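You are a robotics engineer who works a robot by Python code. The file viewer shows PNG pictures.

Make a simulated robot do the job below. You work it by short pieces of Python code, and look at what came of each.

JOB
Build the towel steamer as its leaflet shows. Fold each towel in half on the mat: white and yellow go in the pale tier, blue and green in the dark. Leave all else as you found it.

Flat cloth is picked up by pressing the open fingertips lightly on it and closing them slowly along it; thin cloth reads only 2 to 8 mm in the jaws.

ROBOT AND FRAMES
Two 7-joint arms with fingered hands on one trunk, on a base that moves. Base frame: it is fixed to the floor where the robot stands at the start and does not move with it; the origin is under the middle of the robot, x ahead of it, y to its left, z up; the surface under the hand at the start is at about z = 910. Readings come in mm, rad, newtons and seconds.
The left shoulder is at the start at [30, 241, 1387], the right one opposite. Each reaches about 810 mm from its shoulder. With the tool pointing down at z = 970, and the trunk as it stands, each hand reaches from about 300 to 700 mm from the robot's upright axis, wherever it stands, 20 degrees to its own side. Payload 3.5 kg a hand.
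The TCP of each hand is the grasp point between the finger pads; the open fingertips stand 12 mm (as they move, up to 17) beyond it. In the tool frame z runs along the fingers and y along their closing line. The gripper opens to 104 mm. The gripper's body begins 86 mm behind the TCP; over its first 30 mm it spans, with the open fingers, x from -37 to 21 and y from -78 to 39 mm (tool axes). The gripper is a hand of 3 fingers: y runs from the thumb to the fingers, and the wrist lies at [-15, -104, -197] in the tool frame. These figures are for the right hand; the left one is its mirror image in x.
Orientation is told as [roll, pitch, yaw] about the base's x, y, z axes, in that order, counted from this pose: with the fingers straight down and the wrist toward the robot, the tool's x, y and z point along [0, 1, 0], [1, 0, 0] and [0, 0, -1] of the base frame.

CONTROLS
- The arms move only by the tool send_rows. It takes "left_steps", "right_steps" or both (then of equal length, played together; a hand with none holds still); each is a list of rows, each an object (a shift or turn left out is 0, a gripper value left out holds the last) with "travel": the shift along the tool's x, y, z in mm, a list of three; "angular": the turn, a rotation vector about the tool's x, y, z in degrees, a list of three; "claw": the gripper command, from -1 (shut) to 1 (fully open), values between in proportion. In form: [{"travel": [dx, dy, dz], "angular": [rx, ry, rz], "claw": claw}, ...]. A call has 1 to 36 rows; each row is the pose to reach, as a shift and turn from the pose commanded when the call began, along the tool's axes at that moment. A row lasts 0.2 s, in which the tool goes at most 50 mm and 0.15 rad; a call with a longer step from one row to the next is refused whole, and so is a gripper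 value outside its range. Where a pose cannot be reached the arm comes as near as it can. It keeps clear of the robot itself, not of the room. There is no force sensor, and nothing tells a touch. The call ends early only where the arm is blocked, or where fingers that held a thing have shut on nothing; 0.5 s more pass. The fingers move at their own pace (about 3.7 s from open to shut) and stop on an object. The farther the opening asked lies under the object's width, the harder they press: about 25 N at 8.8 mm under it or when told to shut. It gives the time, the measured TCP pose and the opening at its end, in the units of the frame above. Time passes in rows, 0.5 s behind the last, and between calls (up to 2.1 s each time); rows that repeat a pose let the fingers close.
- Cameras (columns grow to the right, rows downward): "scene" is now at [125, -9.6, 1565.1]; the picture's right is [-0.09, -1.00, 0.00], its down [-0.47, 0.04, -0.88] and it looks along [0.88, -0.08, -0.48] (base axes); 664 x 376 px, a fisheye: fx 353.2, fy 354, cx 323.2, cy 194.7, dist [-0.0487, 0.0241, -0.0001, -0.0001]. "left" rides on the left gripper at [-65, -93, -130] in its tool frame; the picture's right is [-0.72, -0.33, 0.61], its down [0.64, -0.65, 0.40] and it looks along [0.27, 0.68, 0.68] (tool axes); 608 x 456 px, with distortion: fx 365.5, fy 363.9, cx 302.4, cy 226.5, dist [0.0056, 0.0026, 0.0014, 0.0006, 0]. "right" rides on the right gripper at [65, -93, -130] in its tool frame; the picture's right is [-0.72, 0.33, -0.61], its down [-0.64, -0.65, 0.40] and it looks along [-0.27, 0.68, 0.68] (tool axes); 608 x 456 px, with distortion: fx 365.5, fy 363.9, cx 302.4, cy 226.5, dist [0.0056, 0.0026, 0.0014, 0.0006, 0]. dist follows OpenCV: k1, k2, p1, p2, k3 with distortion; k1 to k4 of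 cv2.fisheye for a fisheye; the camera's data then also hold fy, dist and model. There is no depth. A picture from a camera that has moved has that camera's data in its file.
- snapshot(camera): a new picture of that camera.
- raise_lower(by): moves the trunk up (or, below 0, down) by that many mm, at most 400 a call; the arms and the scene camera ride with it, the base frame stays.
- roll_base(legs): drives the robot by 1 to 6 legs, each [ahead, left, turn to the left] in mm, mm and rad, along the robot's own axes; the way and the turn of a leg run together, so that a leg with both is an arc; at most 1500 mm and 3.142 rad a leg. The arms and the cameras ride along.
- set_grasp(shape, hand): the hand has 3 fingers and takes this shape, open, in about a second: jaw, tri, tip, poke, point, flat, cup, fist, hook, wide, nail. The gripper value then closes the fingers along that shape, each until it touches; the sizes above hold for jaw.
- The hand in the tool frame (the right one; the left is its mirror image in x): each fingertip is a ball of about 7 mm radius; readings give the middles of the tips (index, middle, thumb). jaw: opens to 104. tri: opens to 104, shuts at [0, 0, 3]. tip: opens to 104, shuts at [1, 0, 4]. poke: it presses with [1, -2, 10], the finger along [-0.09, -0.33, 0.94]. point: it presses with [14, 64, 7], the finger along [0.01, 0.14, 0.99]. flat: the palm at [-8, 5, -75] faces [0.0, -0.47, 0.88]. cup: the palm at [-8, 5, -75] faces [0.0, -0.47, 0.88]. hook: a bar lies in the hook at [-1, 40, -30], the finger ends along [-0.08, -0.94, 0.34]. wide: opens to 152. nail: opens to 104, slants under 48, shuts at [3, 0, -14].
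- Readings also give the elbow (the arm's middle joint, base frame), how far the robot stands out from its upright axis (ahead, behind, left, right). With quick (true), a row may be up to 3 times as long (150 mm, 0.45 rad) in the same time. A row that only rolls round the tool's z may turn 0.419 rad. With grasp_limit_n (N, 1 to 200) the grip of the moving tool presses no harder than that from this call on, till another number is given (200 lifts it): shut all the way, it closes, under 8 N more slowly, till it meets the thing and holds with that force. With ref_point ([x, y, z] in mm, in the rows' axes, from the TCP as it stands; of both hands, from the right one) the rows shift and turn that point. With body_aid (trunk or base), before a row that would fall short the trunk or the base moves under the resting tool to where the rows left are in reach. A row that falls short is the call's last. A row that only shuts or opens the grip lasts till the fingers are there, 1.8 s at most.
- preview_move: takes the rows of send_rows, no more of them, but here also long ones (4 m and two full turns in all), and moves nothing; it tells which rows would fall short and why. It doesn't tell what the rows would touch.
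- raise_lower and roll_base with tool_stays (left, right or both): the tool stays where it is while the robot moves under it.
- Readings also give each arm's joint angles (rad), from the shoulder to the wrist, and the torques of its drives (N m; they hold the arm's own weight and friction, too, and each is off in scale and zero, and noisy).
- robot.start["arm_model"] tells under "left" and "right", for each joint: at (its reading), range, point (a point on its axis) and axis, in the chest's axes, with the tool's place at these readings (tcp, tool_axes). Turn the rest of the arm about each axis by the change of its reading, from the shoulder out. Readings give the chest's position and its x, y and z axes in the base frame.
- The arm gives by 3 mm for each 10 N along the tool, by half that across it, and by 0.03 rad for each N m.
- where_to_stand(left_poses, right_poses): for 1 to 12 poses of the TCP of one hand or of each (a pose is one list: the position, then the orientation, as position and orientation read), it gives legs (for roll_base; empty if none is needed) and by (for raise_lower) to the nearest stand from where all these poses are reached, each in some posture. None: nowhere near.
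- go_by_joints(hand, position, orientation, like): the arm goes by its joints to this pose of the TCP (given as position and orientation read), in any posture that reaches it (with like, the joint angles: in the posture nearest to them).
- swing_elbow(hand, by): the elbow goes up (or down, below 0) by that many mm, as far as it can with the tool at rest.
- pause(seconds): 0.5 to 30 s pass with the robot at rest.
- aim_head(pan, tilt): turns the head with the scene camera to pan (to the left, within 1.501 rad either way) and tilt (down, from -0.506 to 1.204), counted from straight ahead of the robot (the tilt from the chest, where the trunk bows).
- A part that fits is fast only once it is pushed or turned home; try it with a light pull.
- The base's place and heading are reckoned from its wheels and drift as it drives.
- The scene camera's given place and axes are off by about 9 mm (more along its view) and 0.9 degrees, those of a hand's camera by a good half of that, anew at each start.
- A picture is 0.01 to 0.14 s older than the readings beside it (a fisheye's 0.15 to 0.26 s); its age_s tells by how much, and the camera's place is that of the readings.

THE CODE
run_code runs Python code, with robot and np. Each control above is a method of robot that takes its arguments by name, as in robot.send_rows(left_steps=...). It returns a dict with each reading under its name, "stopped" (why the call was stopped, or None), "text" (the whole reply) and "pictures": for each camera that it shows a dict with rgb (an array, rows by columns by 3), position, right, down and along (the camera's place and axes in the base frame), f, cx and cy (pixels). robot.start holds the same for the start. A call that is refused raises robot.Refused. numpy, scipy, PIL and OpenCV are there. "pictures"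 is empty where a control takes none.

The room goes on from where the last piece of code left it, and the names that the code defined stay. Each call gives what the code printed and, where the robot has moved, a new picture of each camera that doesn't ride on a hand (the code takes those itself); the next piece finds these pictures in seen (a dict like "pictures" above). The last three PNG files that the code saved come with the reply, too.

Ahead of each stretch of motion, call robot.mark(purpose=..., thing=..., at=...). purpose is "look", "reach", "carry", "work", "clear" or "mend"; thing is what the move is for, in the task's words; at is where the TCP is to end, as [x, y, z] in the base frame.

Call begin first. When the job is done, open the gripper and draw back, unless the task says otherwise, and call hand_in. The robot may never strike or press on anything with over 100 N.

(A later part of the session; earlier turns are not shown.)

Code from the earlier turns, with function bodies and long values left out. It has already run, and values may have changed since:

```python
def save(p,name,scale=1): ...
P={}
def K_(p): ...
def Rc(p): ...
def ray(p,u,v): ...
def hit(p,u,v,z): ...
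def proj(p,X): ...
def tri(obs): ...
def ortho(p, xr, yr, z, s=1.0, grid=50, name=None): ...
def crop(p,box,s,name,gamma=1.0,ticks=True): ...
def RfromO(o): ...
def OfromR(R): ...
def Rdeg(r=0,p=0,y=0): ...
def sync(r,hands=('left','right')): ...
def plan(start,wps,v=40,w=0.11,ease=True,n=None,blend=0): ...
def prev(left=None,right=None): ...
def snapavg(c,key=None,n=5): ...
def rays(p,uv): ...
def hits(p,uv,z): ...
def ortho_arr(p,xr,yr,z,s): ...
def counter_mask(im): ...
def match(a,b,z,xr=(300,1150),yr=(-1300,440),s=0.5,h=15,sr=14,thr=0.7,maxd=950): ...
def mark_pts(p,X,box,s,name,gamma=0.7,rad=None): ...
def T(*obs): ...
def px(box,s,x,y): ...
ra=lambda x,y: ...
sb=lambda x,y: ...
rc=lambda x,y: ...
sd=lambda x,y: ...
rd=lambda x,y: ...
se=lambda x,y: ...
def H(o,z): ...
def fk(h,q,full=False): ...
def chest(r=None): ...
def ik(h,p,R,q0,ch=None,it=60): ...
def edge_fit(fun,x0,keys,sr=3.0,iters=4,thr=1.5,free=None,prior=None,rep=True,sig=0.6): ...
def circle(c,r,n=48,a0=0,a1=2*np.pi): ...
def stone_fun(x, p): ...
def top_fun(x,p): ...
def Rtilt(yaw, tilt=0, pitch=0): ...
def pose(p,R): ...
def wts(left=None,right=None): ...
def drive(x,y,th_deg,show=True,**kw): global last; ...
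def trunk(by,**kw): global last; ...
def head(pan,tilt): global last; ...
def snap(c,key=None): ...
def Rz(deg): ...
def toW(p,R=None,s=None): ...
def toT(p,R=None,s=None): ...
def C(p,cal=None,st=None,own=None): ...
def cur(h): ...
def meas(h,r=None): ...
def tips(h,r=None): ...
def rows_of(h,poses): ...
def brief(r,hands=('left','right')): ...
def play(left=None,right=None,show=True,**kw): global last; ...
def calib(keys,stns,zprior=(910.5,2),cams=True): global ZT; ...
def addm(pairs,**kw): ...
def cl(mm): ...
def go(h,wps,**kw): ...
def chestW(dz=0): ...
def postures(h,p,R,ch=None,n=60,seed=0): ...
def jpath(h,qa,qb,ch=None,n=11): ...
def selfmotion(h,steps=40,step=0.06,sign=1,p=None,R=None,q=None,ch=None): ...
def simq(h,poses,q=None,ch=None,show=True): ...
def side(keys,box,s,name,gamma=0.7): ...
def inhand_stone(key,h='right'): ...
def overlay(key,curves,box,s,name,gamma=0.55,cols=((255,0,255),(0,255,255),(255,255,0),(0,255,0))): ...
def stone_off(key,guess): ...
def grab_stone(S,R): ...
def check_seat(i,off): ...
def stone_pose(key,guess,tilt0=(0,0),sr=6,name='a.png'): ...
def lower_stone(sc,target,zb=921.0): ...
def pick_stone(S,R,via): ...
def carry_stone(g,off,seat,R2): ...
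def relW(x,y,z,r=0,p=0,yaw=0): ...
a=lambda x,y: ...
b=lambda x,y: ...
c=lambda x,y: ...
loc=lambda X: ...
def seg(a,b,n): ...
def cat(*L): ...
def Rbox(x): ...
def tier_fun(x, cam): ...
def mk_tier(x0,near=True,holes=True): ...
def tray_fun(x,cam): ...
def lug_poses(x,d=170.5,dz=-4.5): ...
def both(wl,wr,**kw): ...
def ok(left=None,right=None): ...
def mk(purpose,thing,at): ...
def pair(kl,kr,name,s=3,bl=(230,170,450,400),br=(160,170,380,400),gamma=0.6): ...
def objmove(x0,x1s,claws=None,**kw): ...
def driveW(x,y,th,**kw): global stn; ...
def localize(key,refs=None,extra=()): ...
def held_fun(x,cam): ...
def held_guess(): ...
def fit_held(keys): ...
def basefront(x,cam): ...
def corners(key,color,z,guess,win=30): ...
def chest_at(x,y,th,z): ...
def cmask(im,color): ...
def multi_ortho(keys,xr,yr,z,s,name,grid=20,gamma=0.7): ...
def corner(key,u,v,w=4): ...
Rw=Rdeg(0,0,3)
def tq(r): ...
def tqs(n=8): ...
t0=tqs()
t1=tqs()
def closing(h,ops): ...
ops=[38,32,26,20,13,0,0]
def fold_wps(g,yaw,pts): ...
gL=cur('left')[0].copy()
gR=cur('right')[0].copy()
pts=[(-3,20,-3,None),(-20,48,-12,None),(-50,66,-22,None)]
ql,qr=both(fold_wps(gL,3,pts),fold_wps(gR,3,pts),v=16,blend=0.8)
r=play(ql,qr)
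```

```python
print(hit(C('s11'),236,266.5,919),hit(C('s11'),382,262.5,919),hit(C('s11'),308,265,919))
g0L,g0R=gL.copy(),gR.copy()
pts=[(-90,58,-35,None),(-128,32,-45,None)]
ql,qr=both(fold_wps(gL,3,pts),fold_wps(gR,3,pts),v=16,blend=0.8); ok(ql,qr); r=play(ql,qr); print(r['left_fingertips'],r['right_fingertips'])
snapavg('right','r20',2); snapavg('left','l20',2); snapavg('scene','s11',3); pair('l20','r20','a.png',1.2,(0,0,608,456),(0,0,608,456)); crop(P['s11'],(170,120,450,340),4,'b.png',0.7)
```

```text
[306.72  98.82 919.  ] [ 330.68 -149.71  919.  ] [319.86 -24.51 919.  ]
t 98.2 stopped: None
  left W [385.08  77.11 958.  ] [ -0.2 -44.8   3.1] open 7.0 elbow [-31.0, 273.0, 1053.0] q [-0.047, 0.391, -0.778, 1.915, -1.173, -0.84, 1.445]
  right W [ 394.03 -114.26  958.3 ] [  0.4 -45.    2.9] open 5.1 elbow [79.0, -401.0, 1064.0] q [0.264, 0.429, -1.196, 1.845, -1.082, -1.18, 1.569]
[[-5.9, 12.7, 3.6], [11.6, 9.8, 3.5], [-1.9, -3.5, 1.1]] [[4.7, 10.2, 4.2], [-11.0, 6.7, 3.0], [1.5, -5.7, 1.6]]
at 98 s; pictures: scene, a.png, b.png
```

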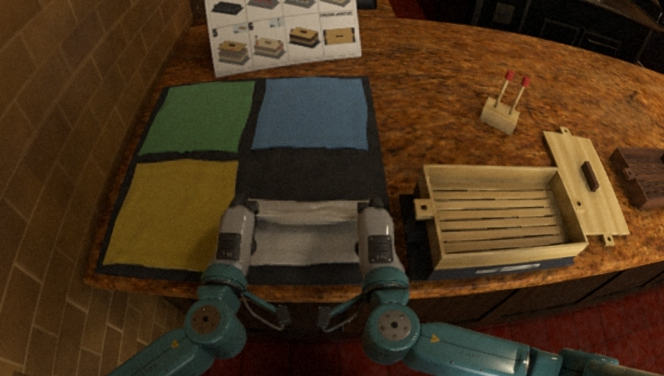

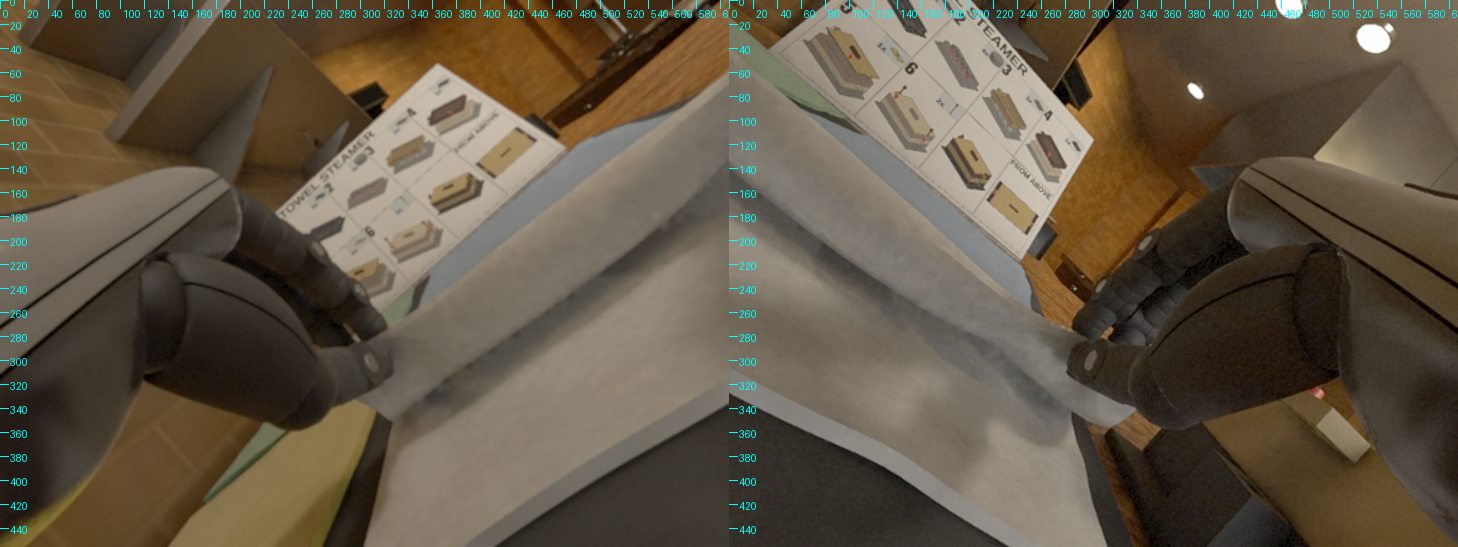

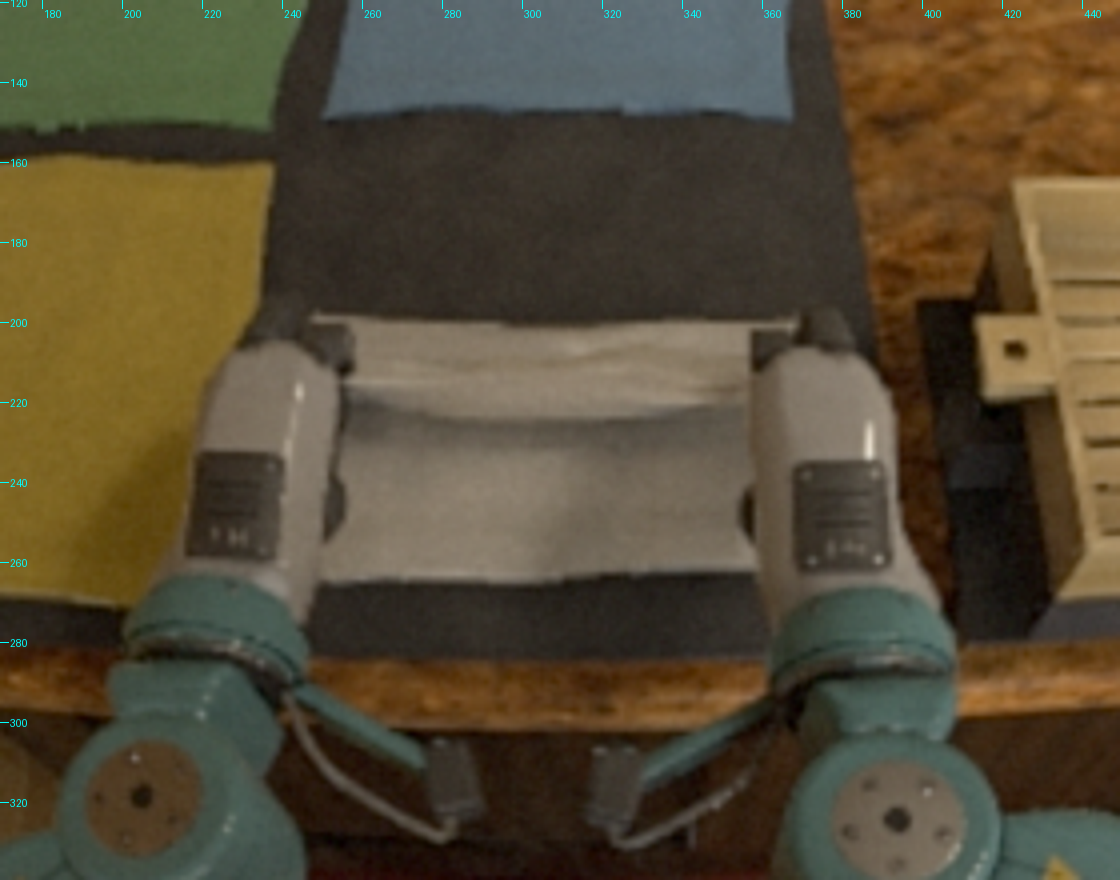

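```python
print(hit(C('s11'),308,199.5,935),hit(C('s11'),308,199.5,955),hit(C('s11'),308,264,919))
def W(x,y,z,pit,op=None,yaw=4): return ([x,y,z],Rdeg(0,pit,yaw),None if op is None else cl(op))
ql,qr=both([W(370,74,950,-45)],[W(391,-117,950,-45)],v=12)
ql+=plan(ql[-1],[W(369,74,957,-45,44)],n=4,ease=False); qr+=plan(qr[-1],[W(390,-117,957,-45,44)],n=4,ease=False)
ql+=[ql[-1]]*2; qr+=[qr[-1]]*2
ok(ql,qr); r=play(ql,qr)
snapavg('right','r20',2); snapavg('left','l20',2); snapavg('scene','s11',3); pair('l20','r20','a.png',1.2,(0,0,608,456),(0,0,608,456)); crop(P['s11'],(170,120,450,340),4,'b.png',0.7)
```

```text
[441.58 -15.13 935.  ] [427.95 -17.06 955.  ] [321.5  -24.42 919.  ]
t 100.4 stopped: None
  left W [369.59  73.84 955.8 ] [ -0.1 -45.    3.9] open 41.6 elbow [-43.0, 269.0, 1053.0] q [-0.091, 0.38, -0.787, 1.929, -1.234, -0.862, 1.468]
  right W [ 390.44 -116.67  956.3 ] [  0.3 -45.    3.8] open 40.6 elbow [80.0, -407.0, 1067.0] q [0.267, 0.45, -1.213, 1.852, -1.08, -1.178, 1.587]
at 100 s; pictures: scene, a.png, b.png
```

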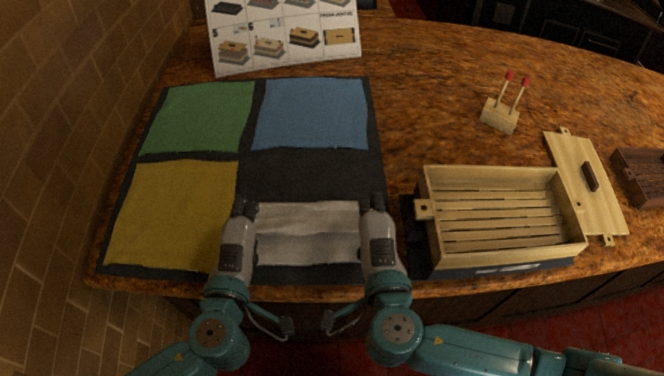

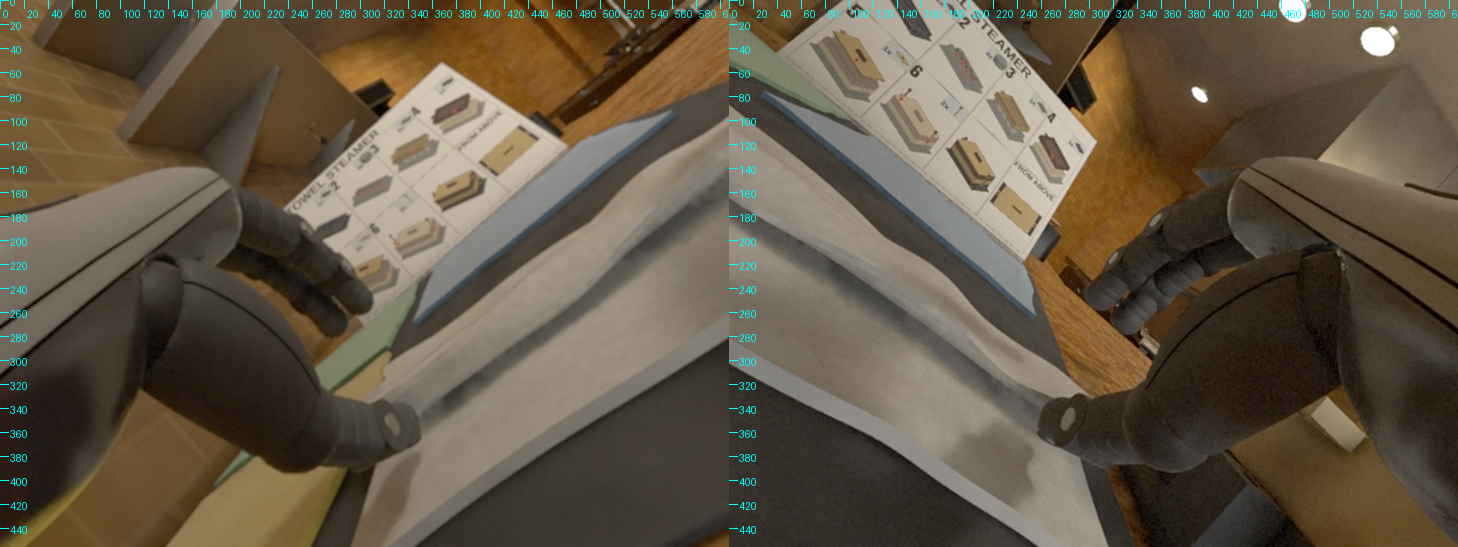

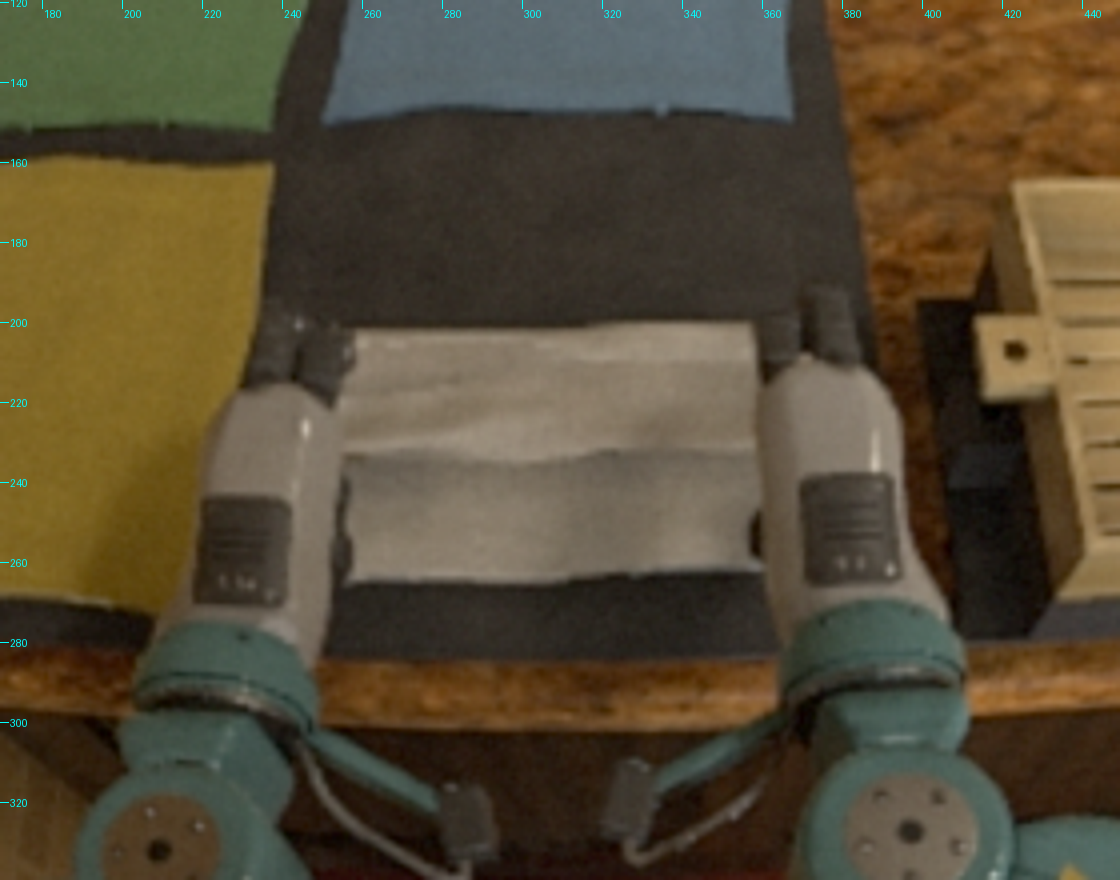

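```python
mk('mend','white towel hem',[420,-112,975])
ql,qr=both([W(362,74,968,-40),W(400,72,985,0)],[W(383,-117,968,-40),W(416,-112,985,0)],v=30,blend=0.7)
ok(ql,qr); r=play(ql,qr)
snapavg('right','r21',3); snapavg('left','l21',3); snapavg('scene','s12',4); pair('l21','r21','a.png',1.2,(0,0,608,456),(0,0,608,456)); crop(P['s12'],(210,170,410,290),6,'b.png',0.8)
multi_ortho(['l21','r21','s12'],(290,480),(-180,140),927,2.5,'c.png',gamma=0.9)
```

```text
t 102.7 stopped: None
  left W [399.8   72.07 984.  ] [-0.1  0.1  3.9] open 41.9 elbow [93.0, 235.0, 1065.0] q [0.363, 0.229, -0.599, 1.986, -0.01, -1.593, 0.651]
  right W [ 416.42 -112.26  984.5 ] [ 0.1 -0.1  4. ] open 40.6 elbow [173.0, -365.0, 1098.0] q [0.588, 0.309, -0.895, 1.899, 0.115, -1.581, 0.918]
at 103 s; pictures: scene, a.png, b.png, c.png
```

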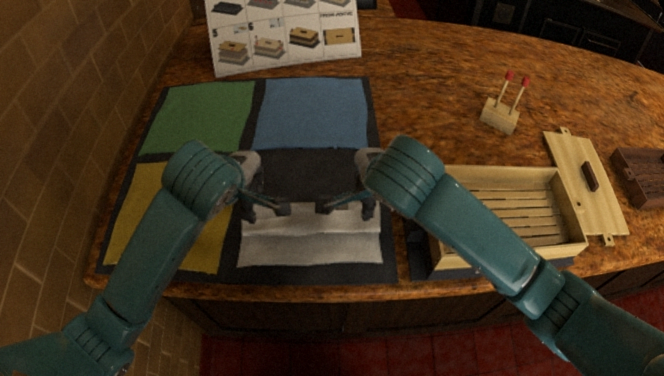

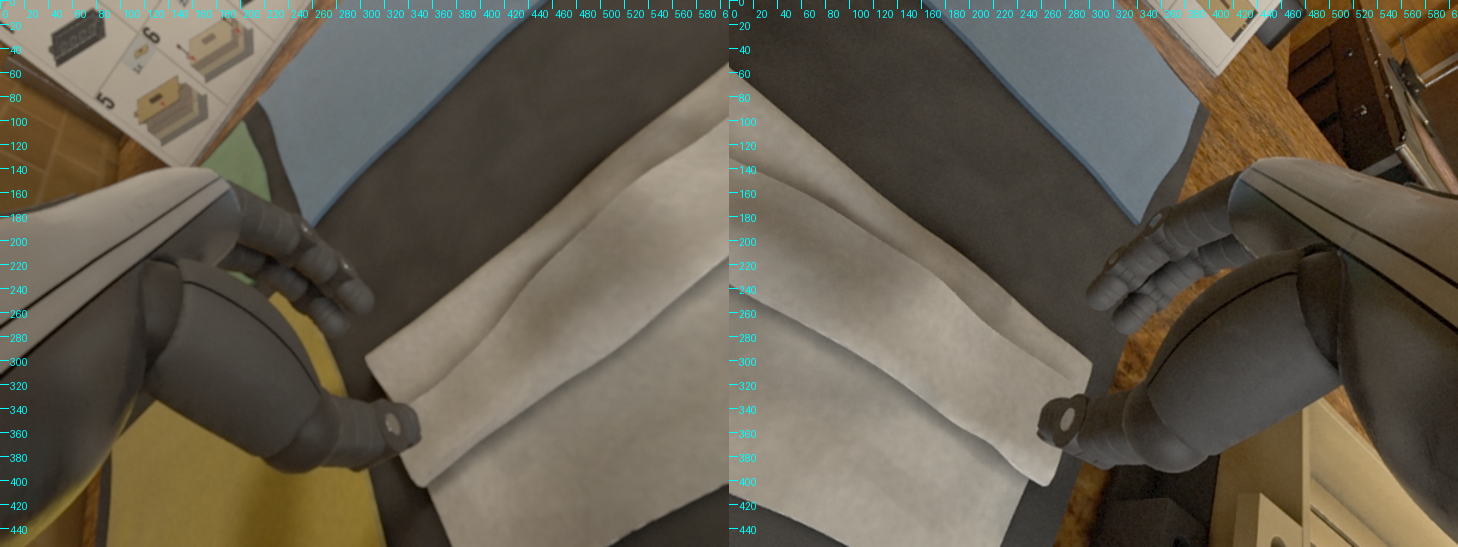

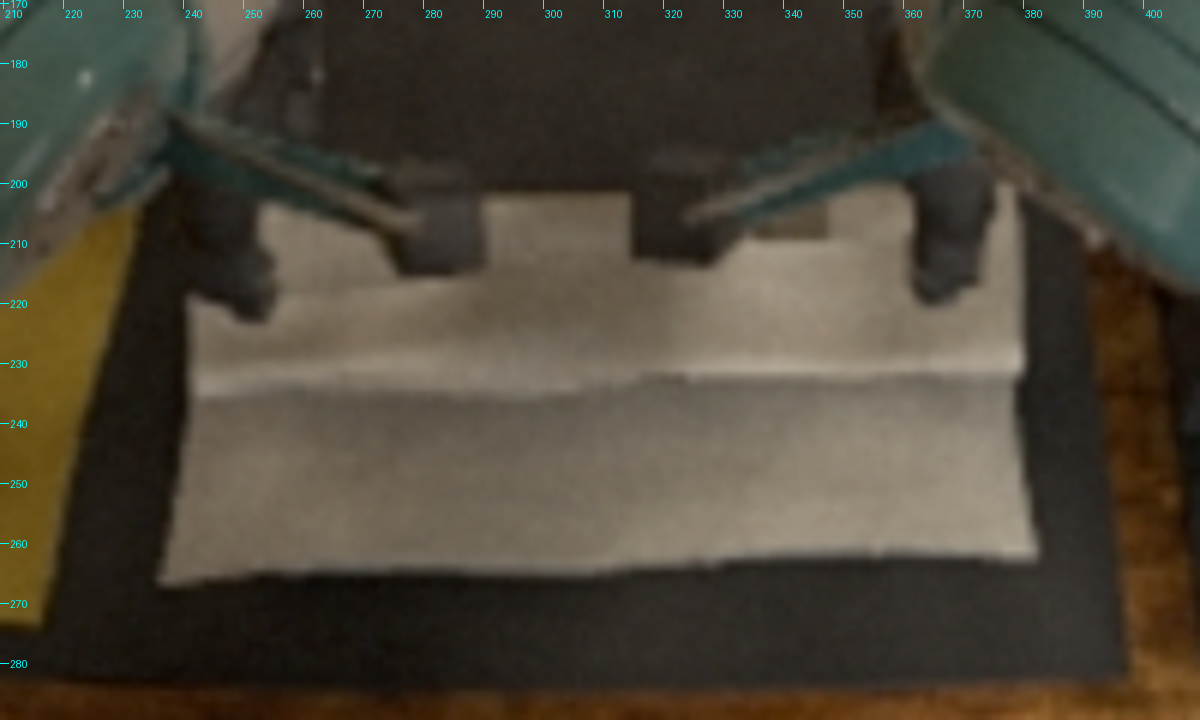

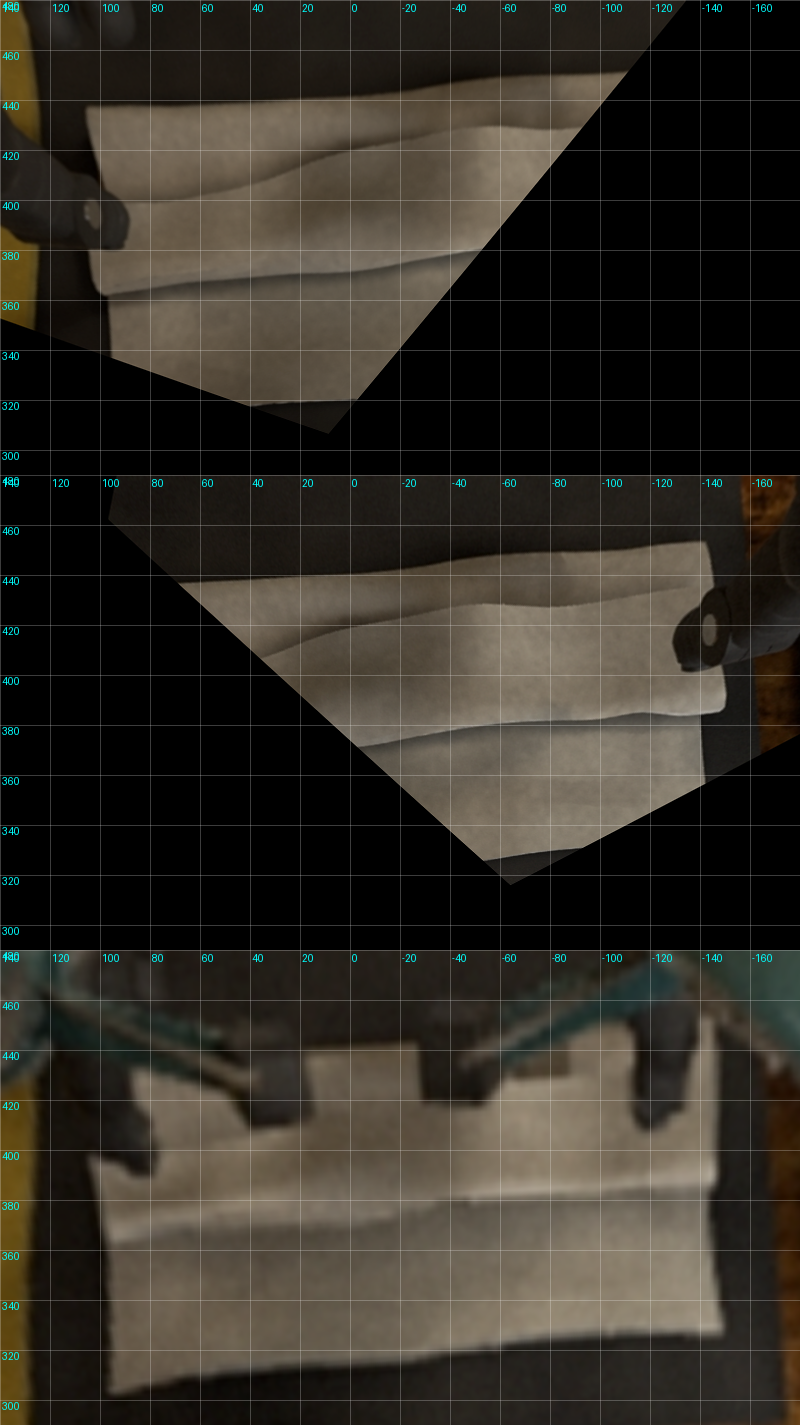

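```python
def Wf(xf,y,zc,pit=12,yaw=4):
    R=Rdeg(0,pit,yaw); return (np.array([xf,y,zc])-R@[0,28,3.7],R,None)
mk('mend','white towel hem',[300,-110,940])
ql,qr=both([Wf(418,72,945),Wf(416,72,930.5)],[Wf(444,-105,945),Wf(442,-105,930.5)],v=18,blend=0.4)
ql+=plan(ql[-1],[Wf(366,69,930.5)],n=6); qr+=plan(qr[-1],[Wf(390,-108,930.5)],n=6)
ok(ql,qr); r=play(ql,qr); tq(r)
def look(k,box=(210,170,410,290),s=6):
    snapavg('right','r'+k,2); snapavg('left','l'+k,2); snapavg('scene','s'+k,3); pair('l'+k,'r'+k,'a.png',1.2,(0,0,608,456),(0,0,608,456),0.8); crop(P['s'+k],box,s,'b.png',0.8)
look('22')
```

```text
t 105.4 stopped: None
  left W [339.82  67.5  939.5 ] [ 0.2 11.8  4. ] open 44.2 elbow [74.0, 246.0, 1061.0] q [0.302, 0.271, -0.653, 1.991, 0.093, -1.686, 0.716]
  right W [ 364.21 -110.09  939.1 ] [-0.2 11.8  4. ] open 43.2 elbow [155.0, -359.0, 1085.0] q [0.513, 0.283, -0.897, 1.864, 0.201, -1.651, 0.913]
  tq [7.4, -0.91, 2.41, 3.12, 0.12, 0.04, -0.02] [7.95, -2.41, 1.9, 4.59, -0.06, -0.01, -0.03]
at 105 s; pictures: scene, a.png, b.png
```

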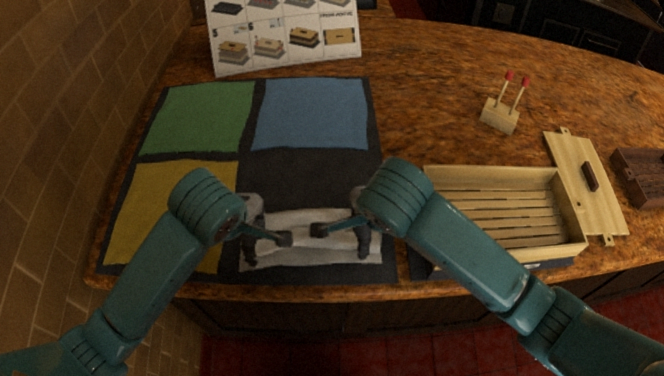

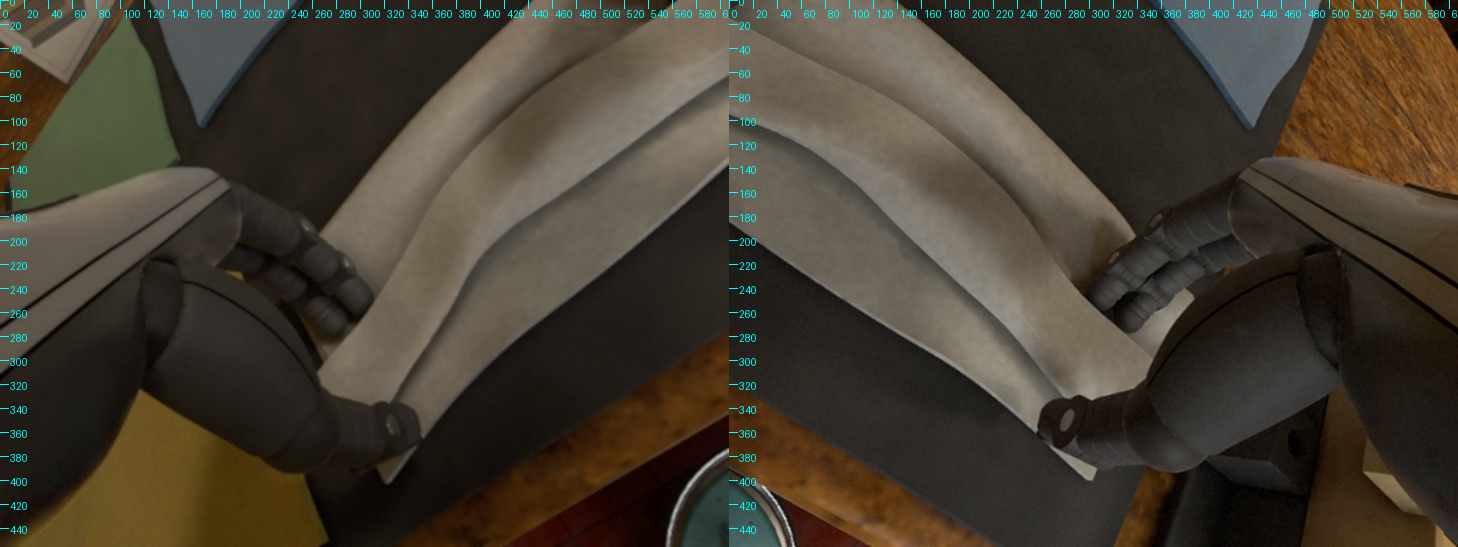

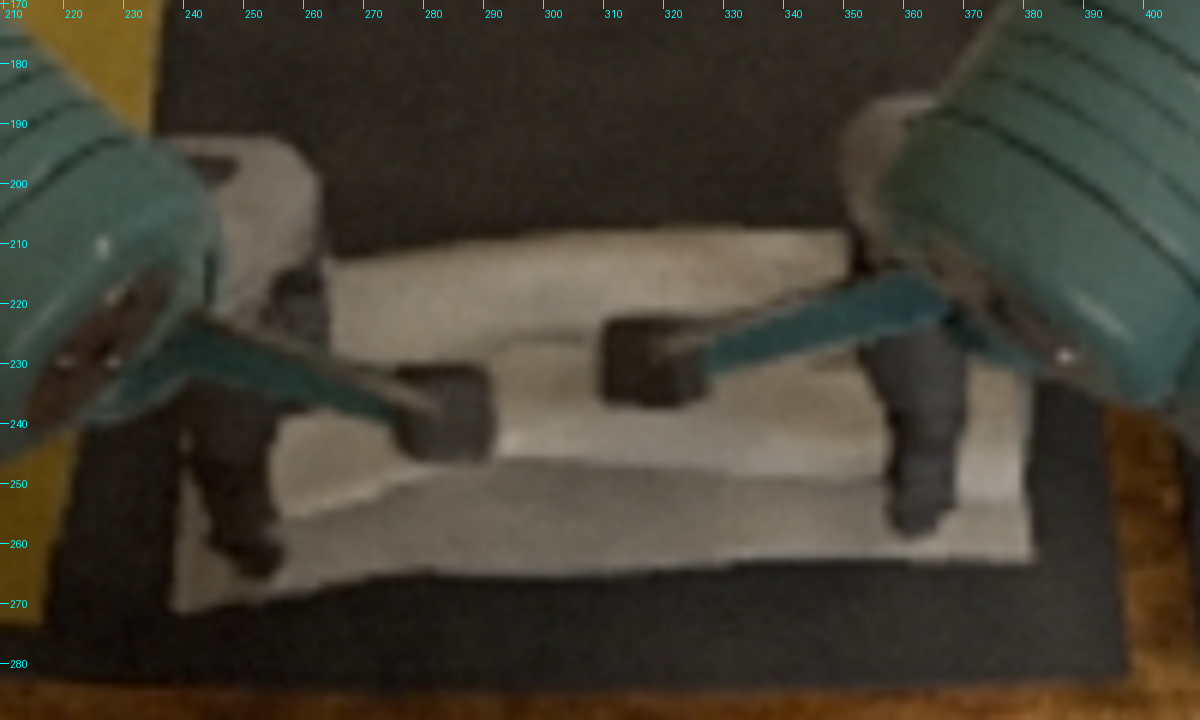

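```python
multi_ortho(['l22','r22','s22'],(280,460),(-180,140),927,2.5,'c.png',gamma=0.9); print(tips('left'),tips('right'))
```

```text
[[368.01  62.36 930.1 ]
 [366.48  80.5  929.8 ]
 [309.83  65.53 942.82]] [[ 391.59 -102.19  928.66]
 [ 392.53 -119.45  931.34]
 [ 334.26 -112.09  941.59]]
at 105 s; pictures: c.png
```

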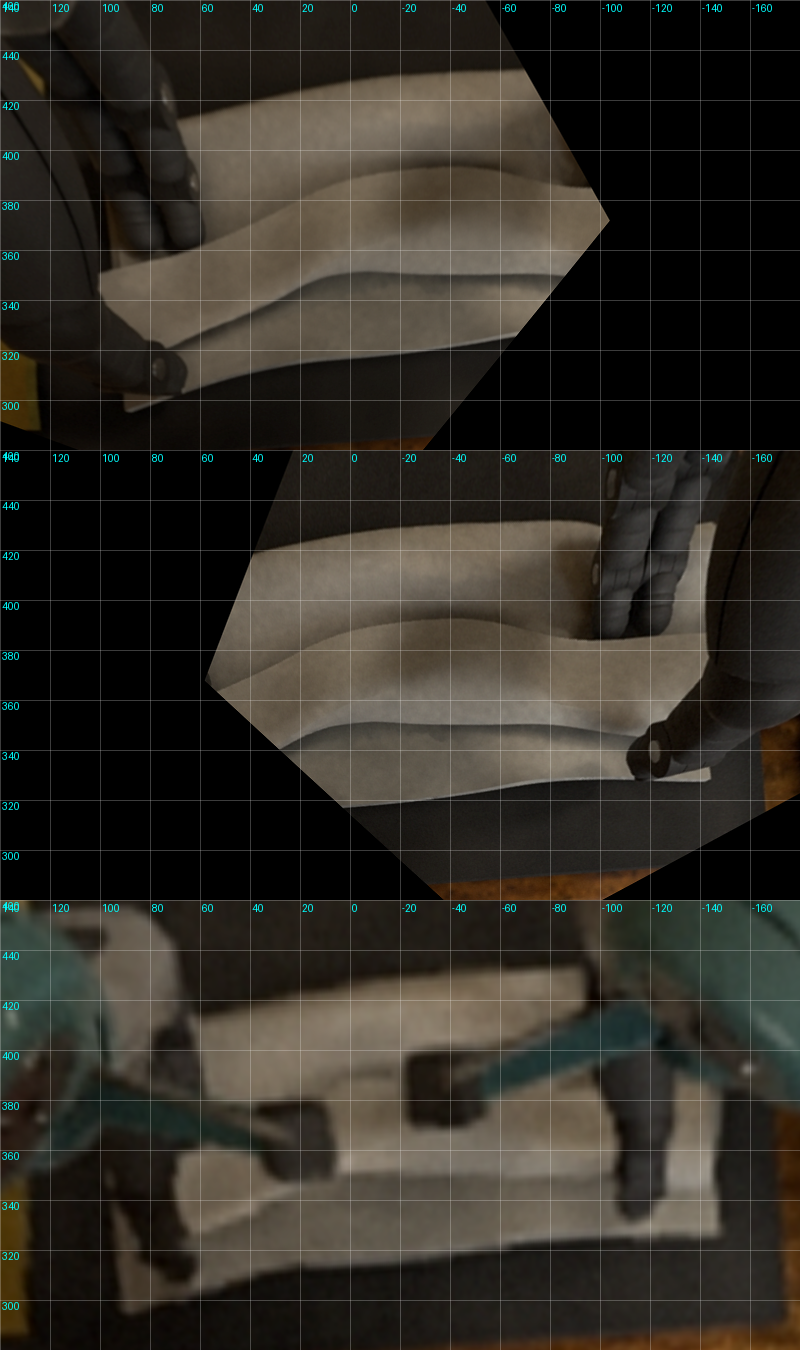

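```python
mk('mend','white towel hem',[388,-110,935])
ql,qr=both([W(352,68,950,8,20),W(365,68,944,3,14),W(365,68,934.5,2,14)],[W(377,-110,950,8,20),W(391,-110,944,3,14),W(391,-110,934.5,2,14)],v=10,blend=0.3)
ok(ql,qr); r=play(ql,qr); tq(r); print(tips('left'),tips('right'))
ql=go('left',[W(359,68,934,1,92)],n=14,ease=False); qr=go('right',[W(391,-110,934,1,92)],n=14,ease=False)
r=play(ql,qr); tq(r); print(tips('left'),tips('right')); look('23')
```

```text
t 107.3 stopped: None
  left W [365.02  67.72 934.5 ] [0.1 2.  3.9] open 13.4 elbow [63.0, 252.0, 1059.0] q [0.269, 0.295, -0.688, 1.981, -0.038, -1.506, 0.754]
  right W [ 391.01 -109.67  934.1 ] [0. 2. 4.] open 15.7 elbow [151.0, -369.0, 1084.0] q [0.503, 0.319, -0.951, 1.855, 0.063, -1.497, 0.965]
  tq [7.63, 0.38, 2.66, 3.18, -0.43, 0.45, -0.01] [7.39, -1.33, 2.32, 4.53, -0.49, 0.31, 0.04]
[[373.85  62.91 931.19]
 [376.58  80.13 930.69]
 [354.1   66.88 933.08]] [[ 400.91 -103.26  931.64]
 [ 403.61 -120.71  930.79]
 [ 381.34 -109.75  932.64]]
t 110.7 stopped: None
  left W [358.72  67.79 933.4 ] [0.1 1.1 4. ] open 93.4 elbow [56.0, 254.0, 1057.0] q [0.244, 0.305, -0.695, 2.005, -0.063, -1.496, 0.766]
  right W [ 390.71 -109.67  933.1 ] [0.  0.9 4. ] open 91.5 elbow [148.0, -370.0, 1083.0] q [0.494, 0.325, -0.958, 1.862, 0.038, -1.485, 0.974]
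  tq [8.0, -0.22, 2.79, 4.22, -0.63, 0.61, 0.03] [7.74, -1.03, 2.42, 5.06, -0.47, 0.23, 0.02]
[[416.98  64.83 928.48]
 [413.17  83.61 928.47]
 [305.11  64.06 931.62]] [[ 442.51  -99.1   927.36]
 [ 445.49 -116.83  928.53]
 [ 336.7  -113.18  931.77]]
at 111 s; pictures: scene, a.png, b.png
```

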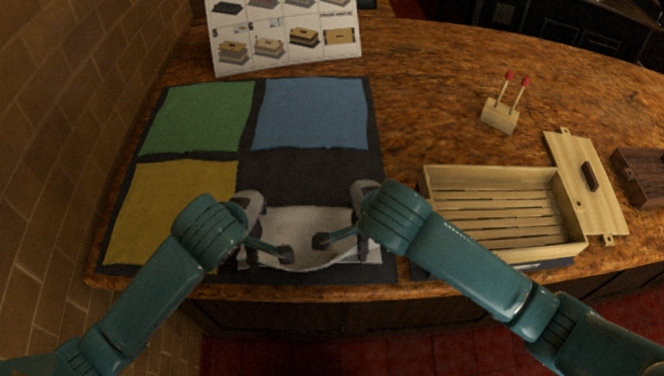

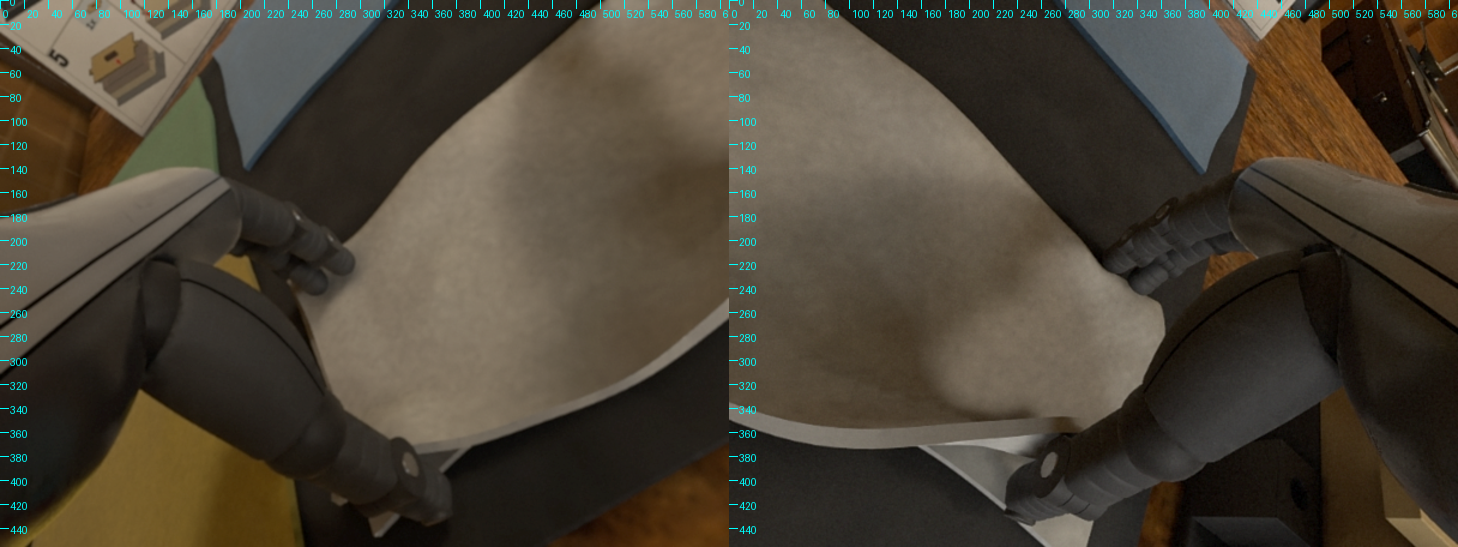

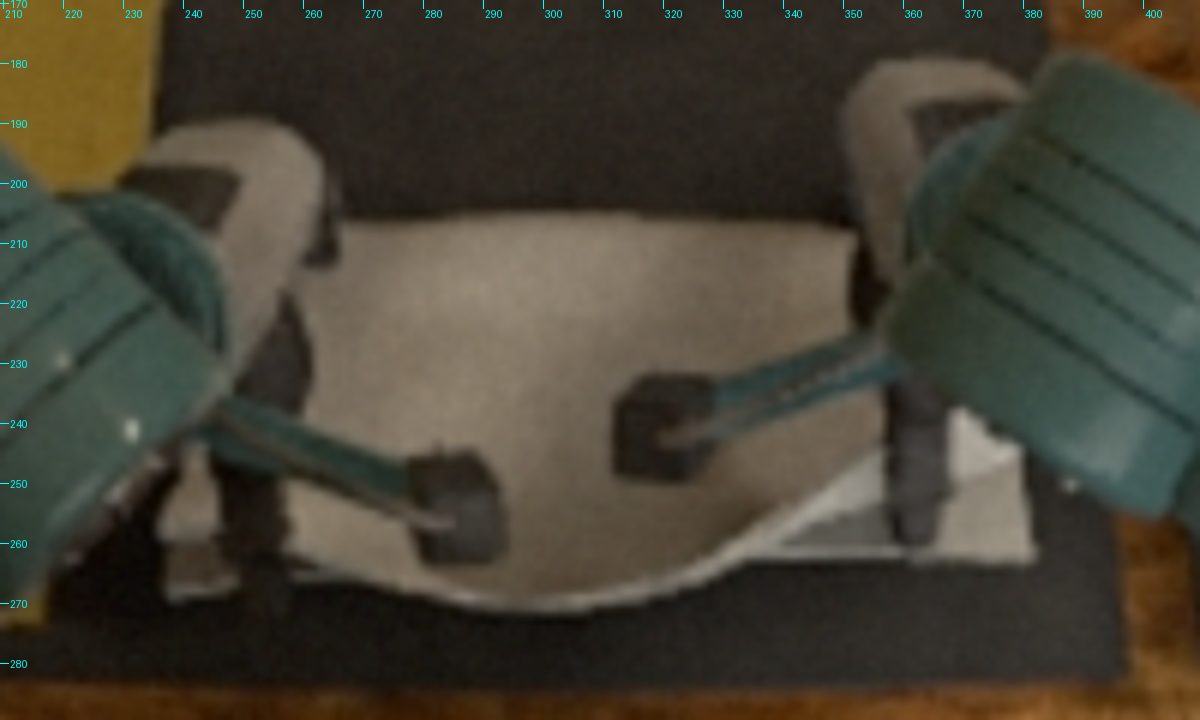

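```python
mk('clear','white towel',[400,-110,990])
ql,qr=both([W(355,68,946,-8),W(325,66,950,-12),W(322,66,975,-8),W(385,68,1000,0,56)],[W(385,-110,946,-8),W(342,-113,950,-12),W(338,-113,975,-8),W(400,-110,1000,0,56)],v=18,blend=0.4)
ok(ql,qr); r=play(ql,qr); look('24'); multi_ortho(['l24','r24','s24'],(280,460),(-180,140),924,2.5,'c.png',gamma=0.9)
```

```text
t 113.7 stopped: None
  left W [385.52  67.61 999.5 ] [0.  0.1 4. ] open 56.0 elbow [95.0, 240.0, 1068.0] q [0.375, 0.246, -0.634, 2.061, -0.003, -1.672, 0.686]
  right W [ 399.81 -109.83  999.4 ] [ 0.1 -0.1  4.2] open 60.5 elbow [167.0, -361.0, 1093.0] q [0.56, 0.291, -0.876, 1.979, 0.091, -1.66, 0.901]
at 114 s; pictures: scene, a.png, b.png, c.png
```

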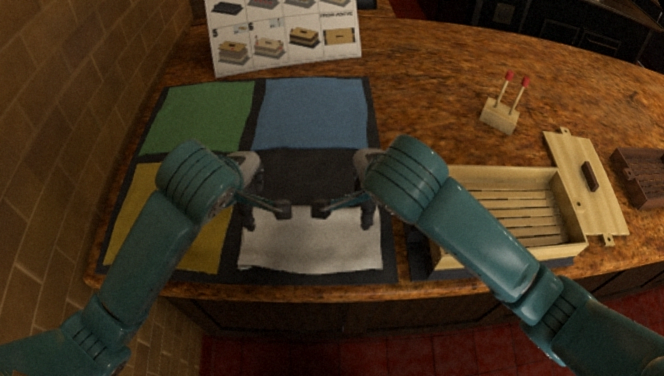

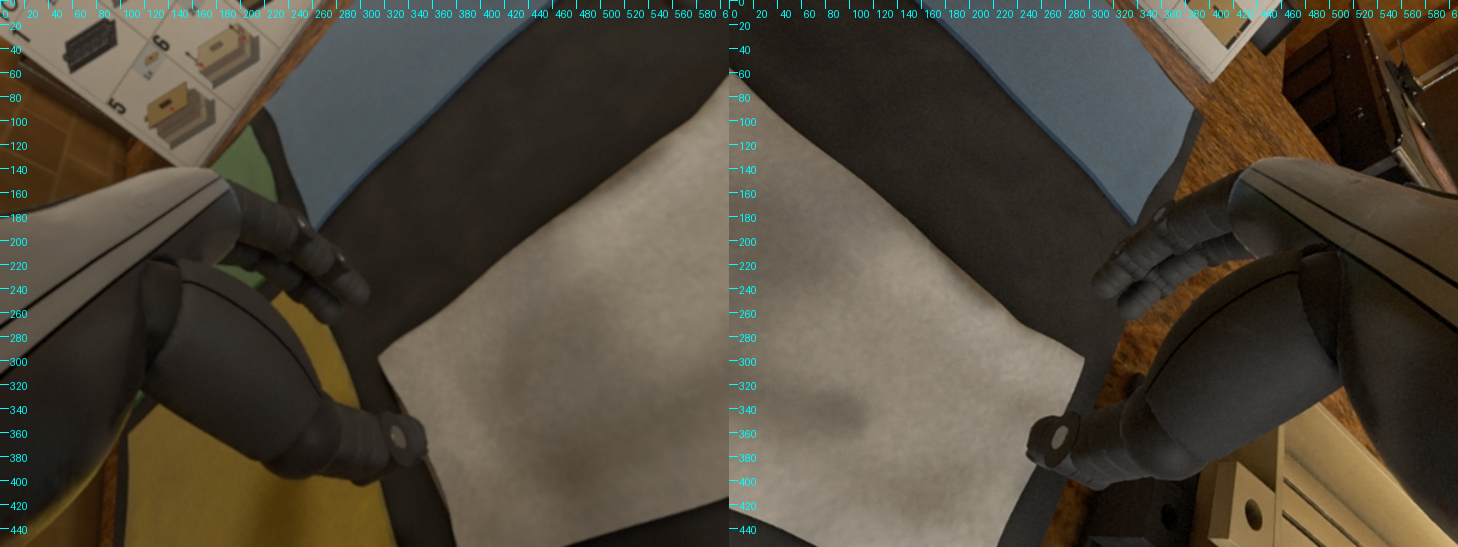

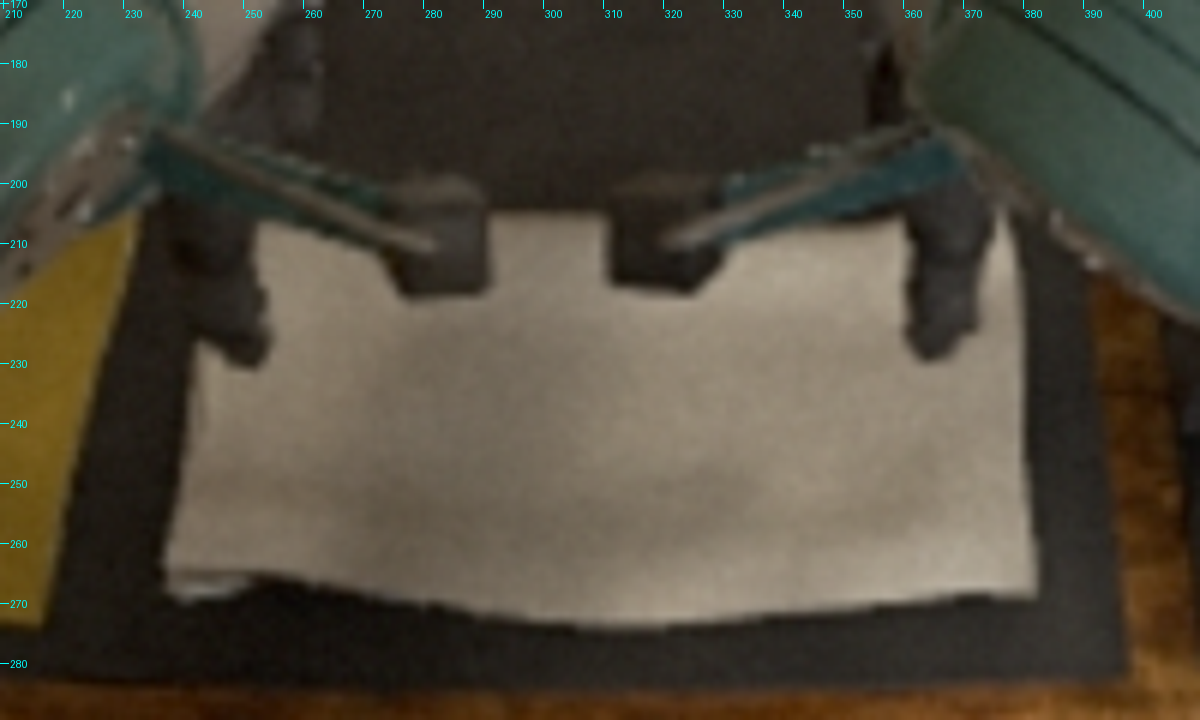

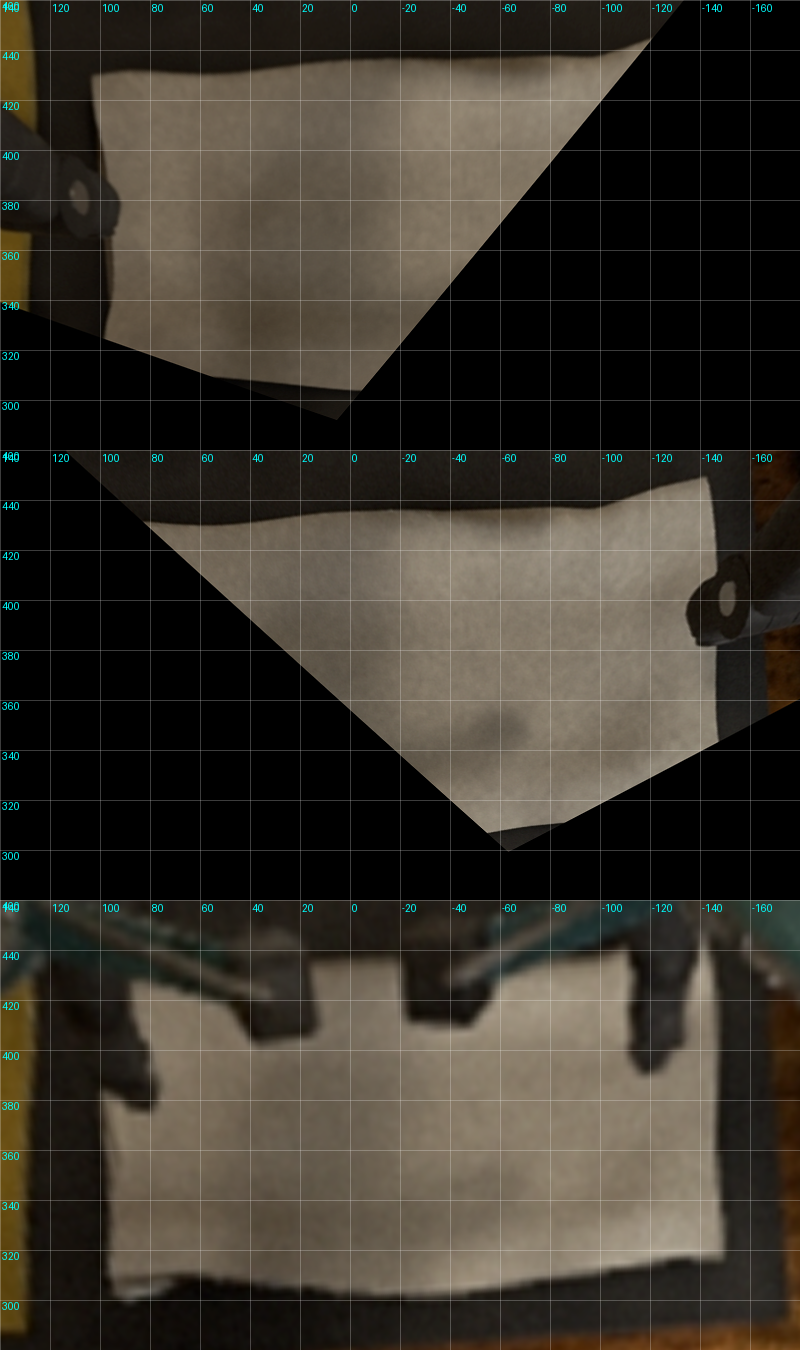

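```python
mk('reach','folded white towel',[421,-108,929])
ql,qr=both([W(412,66,955,6.5,34),W(412.5,66,936,6.5),W(412.5,66,929,6.5)],[W(421,-108,955,6.5,34),W(421.5,-108,936,6.5),W(421.5,-108,929,6.5)],v=15,blend=0.4)
ok(ql,qr); r=play(ql,qr); tq(r); print(tips('left'),tips('right')); snapavg('right','ra',2); snapavg('left','la',2); pair('la','ra','c.png')
ops=[28,22,14,0,0]
r=play(closing('left',ops),closing('right',ops),grasp_limit_n=15); tq(r); print(r['left_fingertips'],r['right_fingertips']); look('25')
```

```text
t 115.8 stopped: None
  left W [413.43  66.03 929.2 ] [0.2 6.3 4. ] open 34.2 elbow [105.0, 226.0, 1069.0] q [0.405, 0.197, -0.623, 1.74, 0.045, -1.489, 0.658]
  right W [ 422.8  -107.73  929.1 ] [0.2 6.2 4.2] open 34.6 elbow [170.0, -349.0, 1093.0] q [0.569, 0.251, -0.881, 1.679, 0.159, -1.466, 0.867]
  tq [8.54, -0.53, 1.73, 3.16, 0.02, 0.02, -0.1] [8.07, -1.88, 1.95, 3.99, -0.12, 0.0, -0.07]
[[437.17  61.28 922.98]
 [435.81  78.13 922.15]
 [390.88  64.07 928.38]] [[ 446.37  -99.59  922.18]
 [ 446.54 -117.32  922.05]
 [ 399.23 -109.53  929.05]]
t 117.5 stopped: None
  left W [412.53  65.93 929.3 ] [0.2 6.4 4. ] open 14.4 elbow [105.0, 226.0, 1069.0] q [0.403, 0.197, -0.623, 1.744, 0.047, -1.492, 0.658]
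  right W [ 422.4  -107.63  929.8 ] [0.2 6.2 4.2] open 13.8 elbow [170.0, -349.0, 1092.0] q [0.569, 0.251, -0.881, 1.682, 0.159, -1.468, 0.867]
  tq [10.32, -0.44, 2.47, 3.04, -0.51, 0.3, -0.03] [7.26, -1.53, 1.65, 4.02, 0.04, -0.25, -0.04]
[[-6.1, 11.7, 3.0], [10.8, 11.8, 2.9], [-2.1, -8.5, 0.6]] [[5.1, 9.8, 2.4], [-11.7, 12.7, 2.8], [1.2, -6.9, 0.7]]
at 118 s; pictures: scene, c.png, a.png, b.png
```

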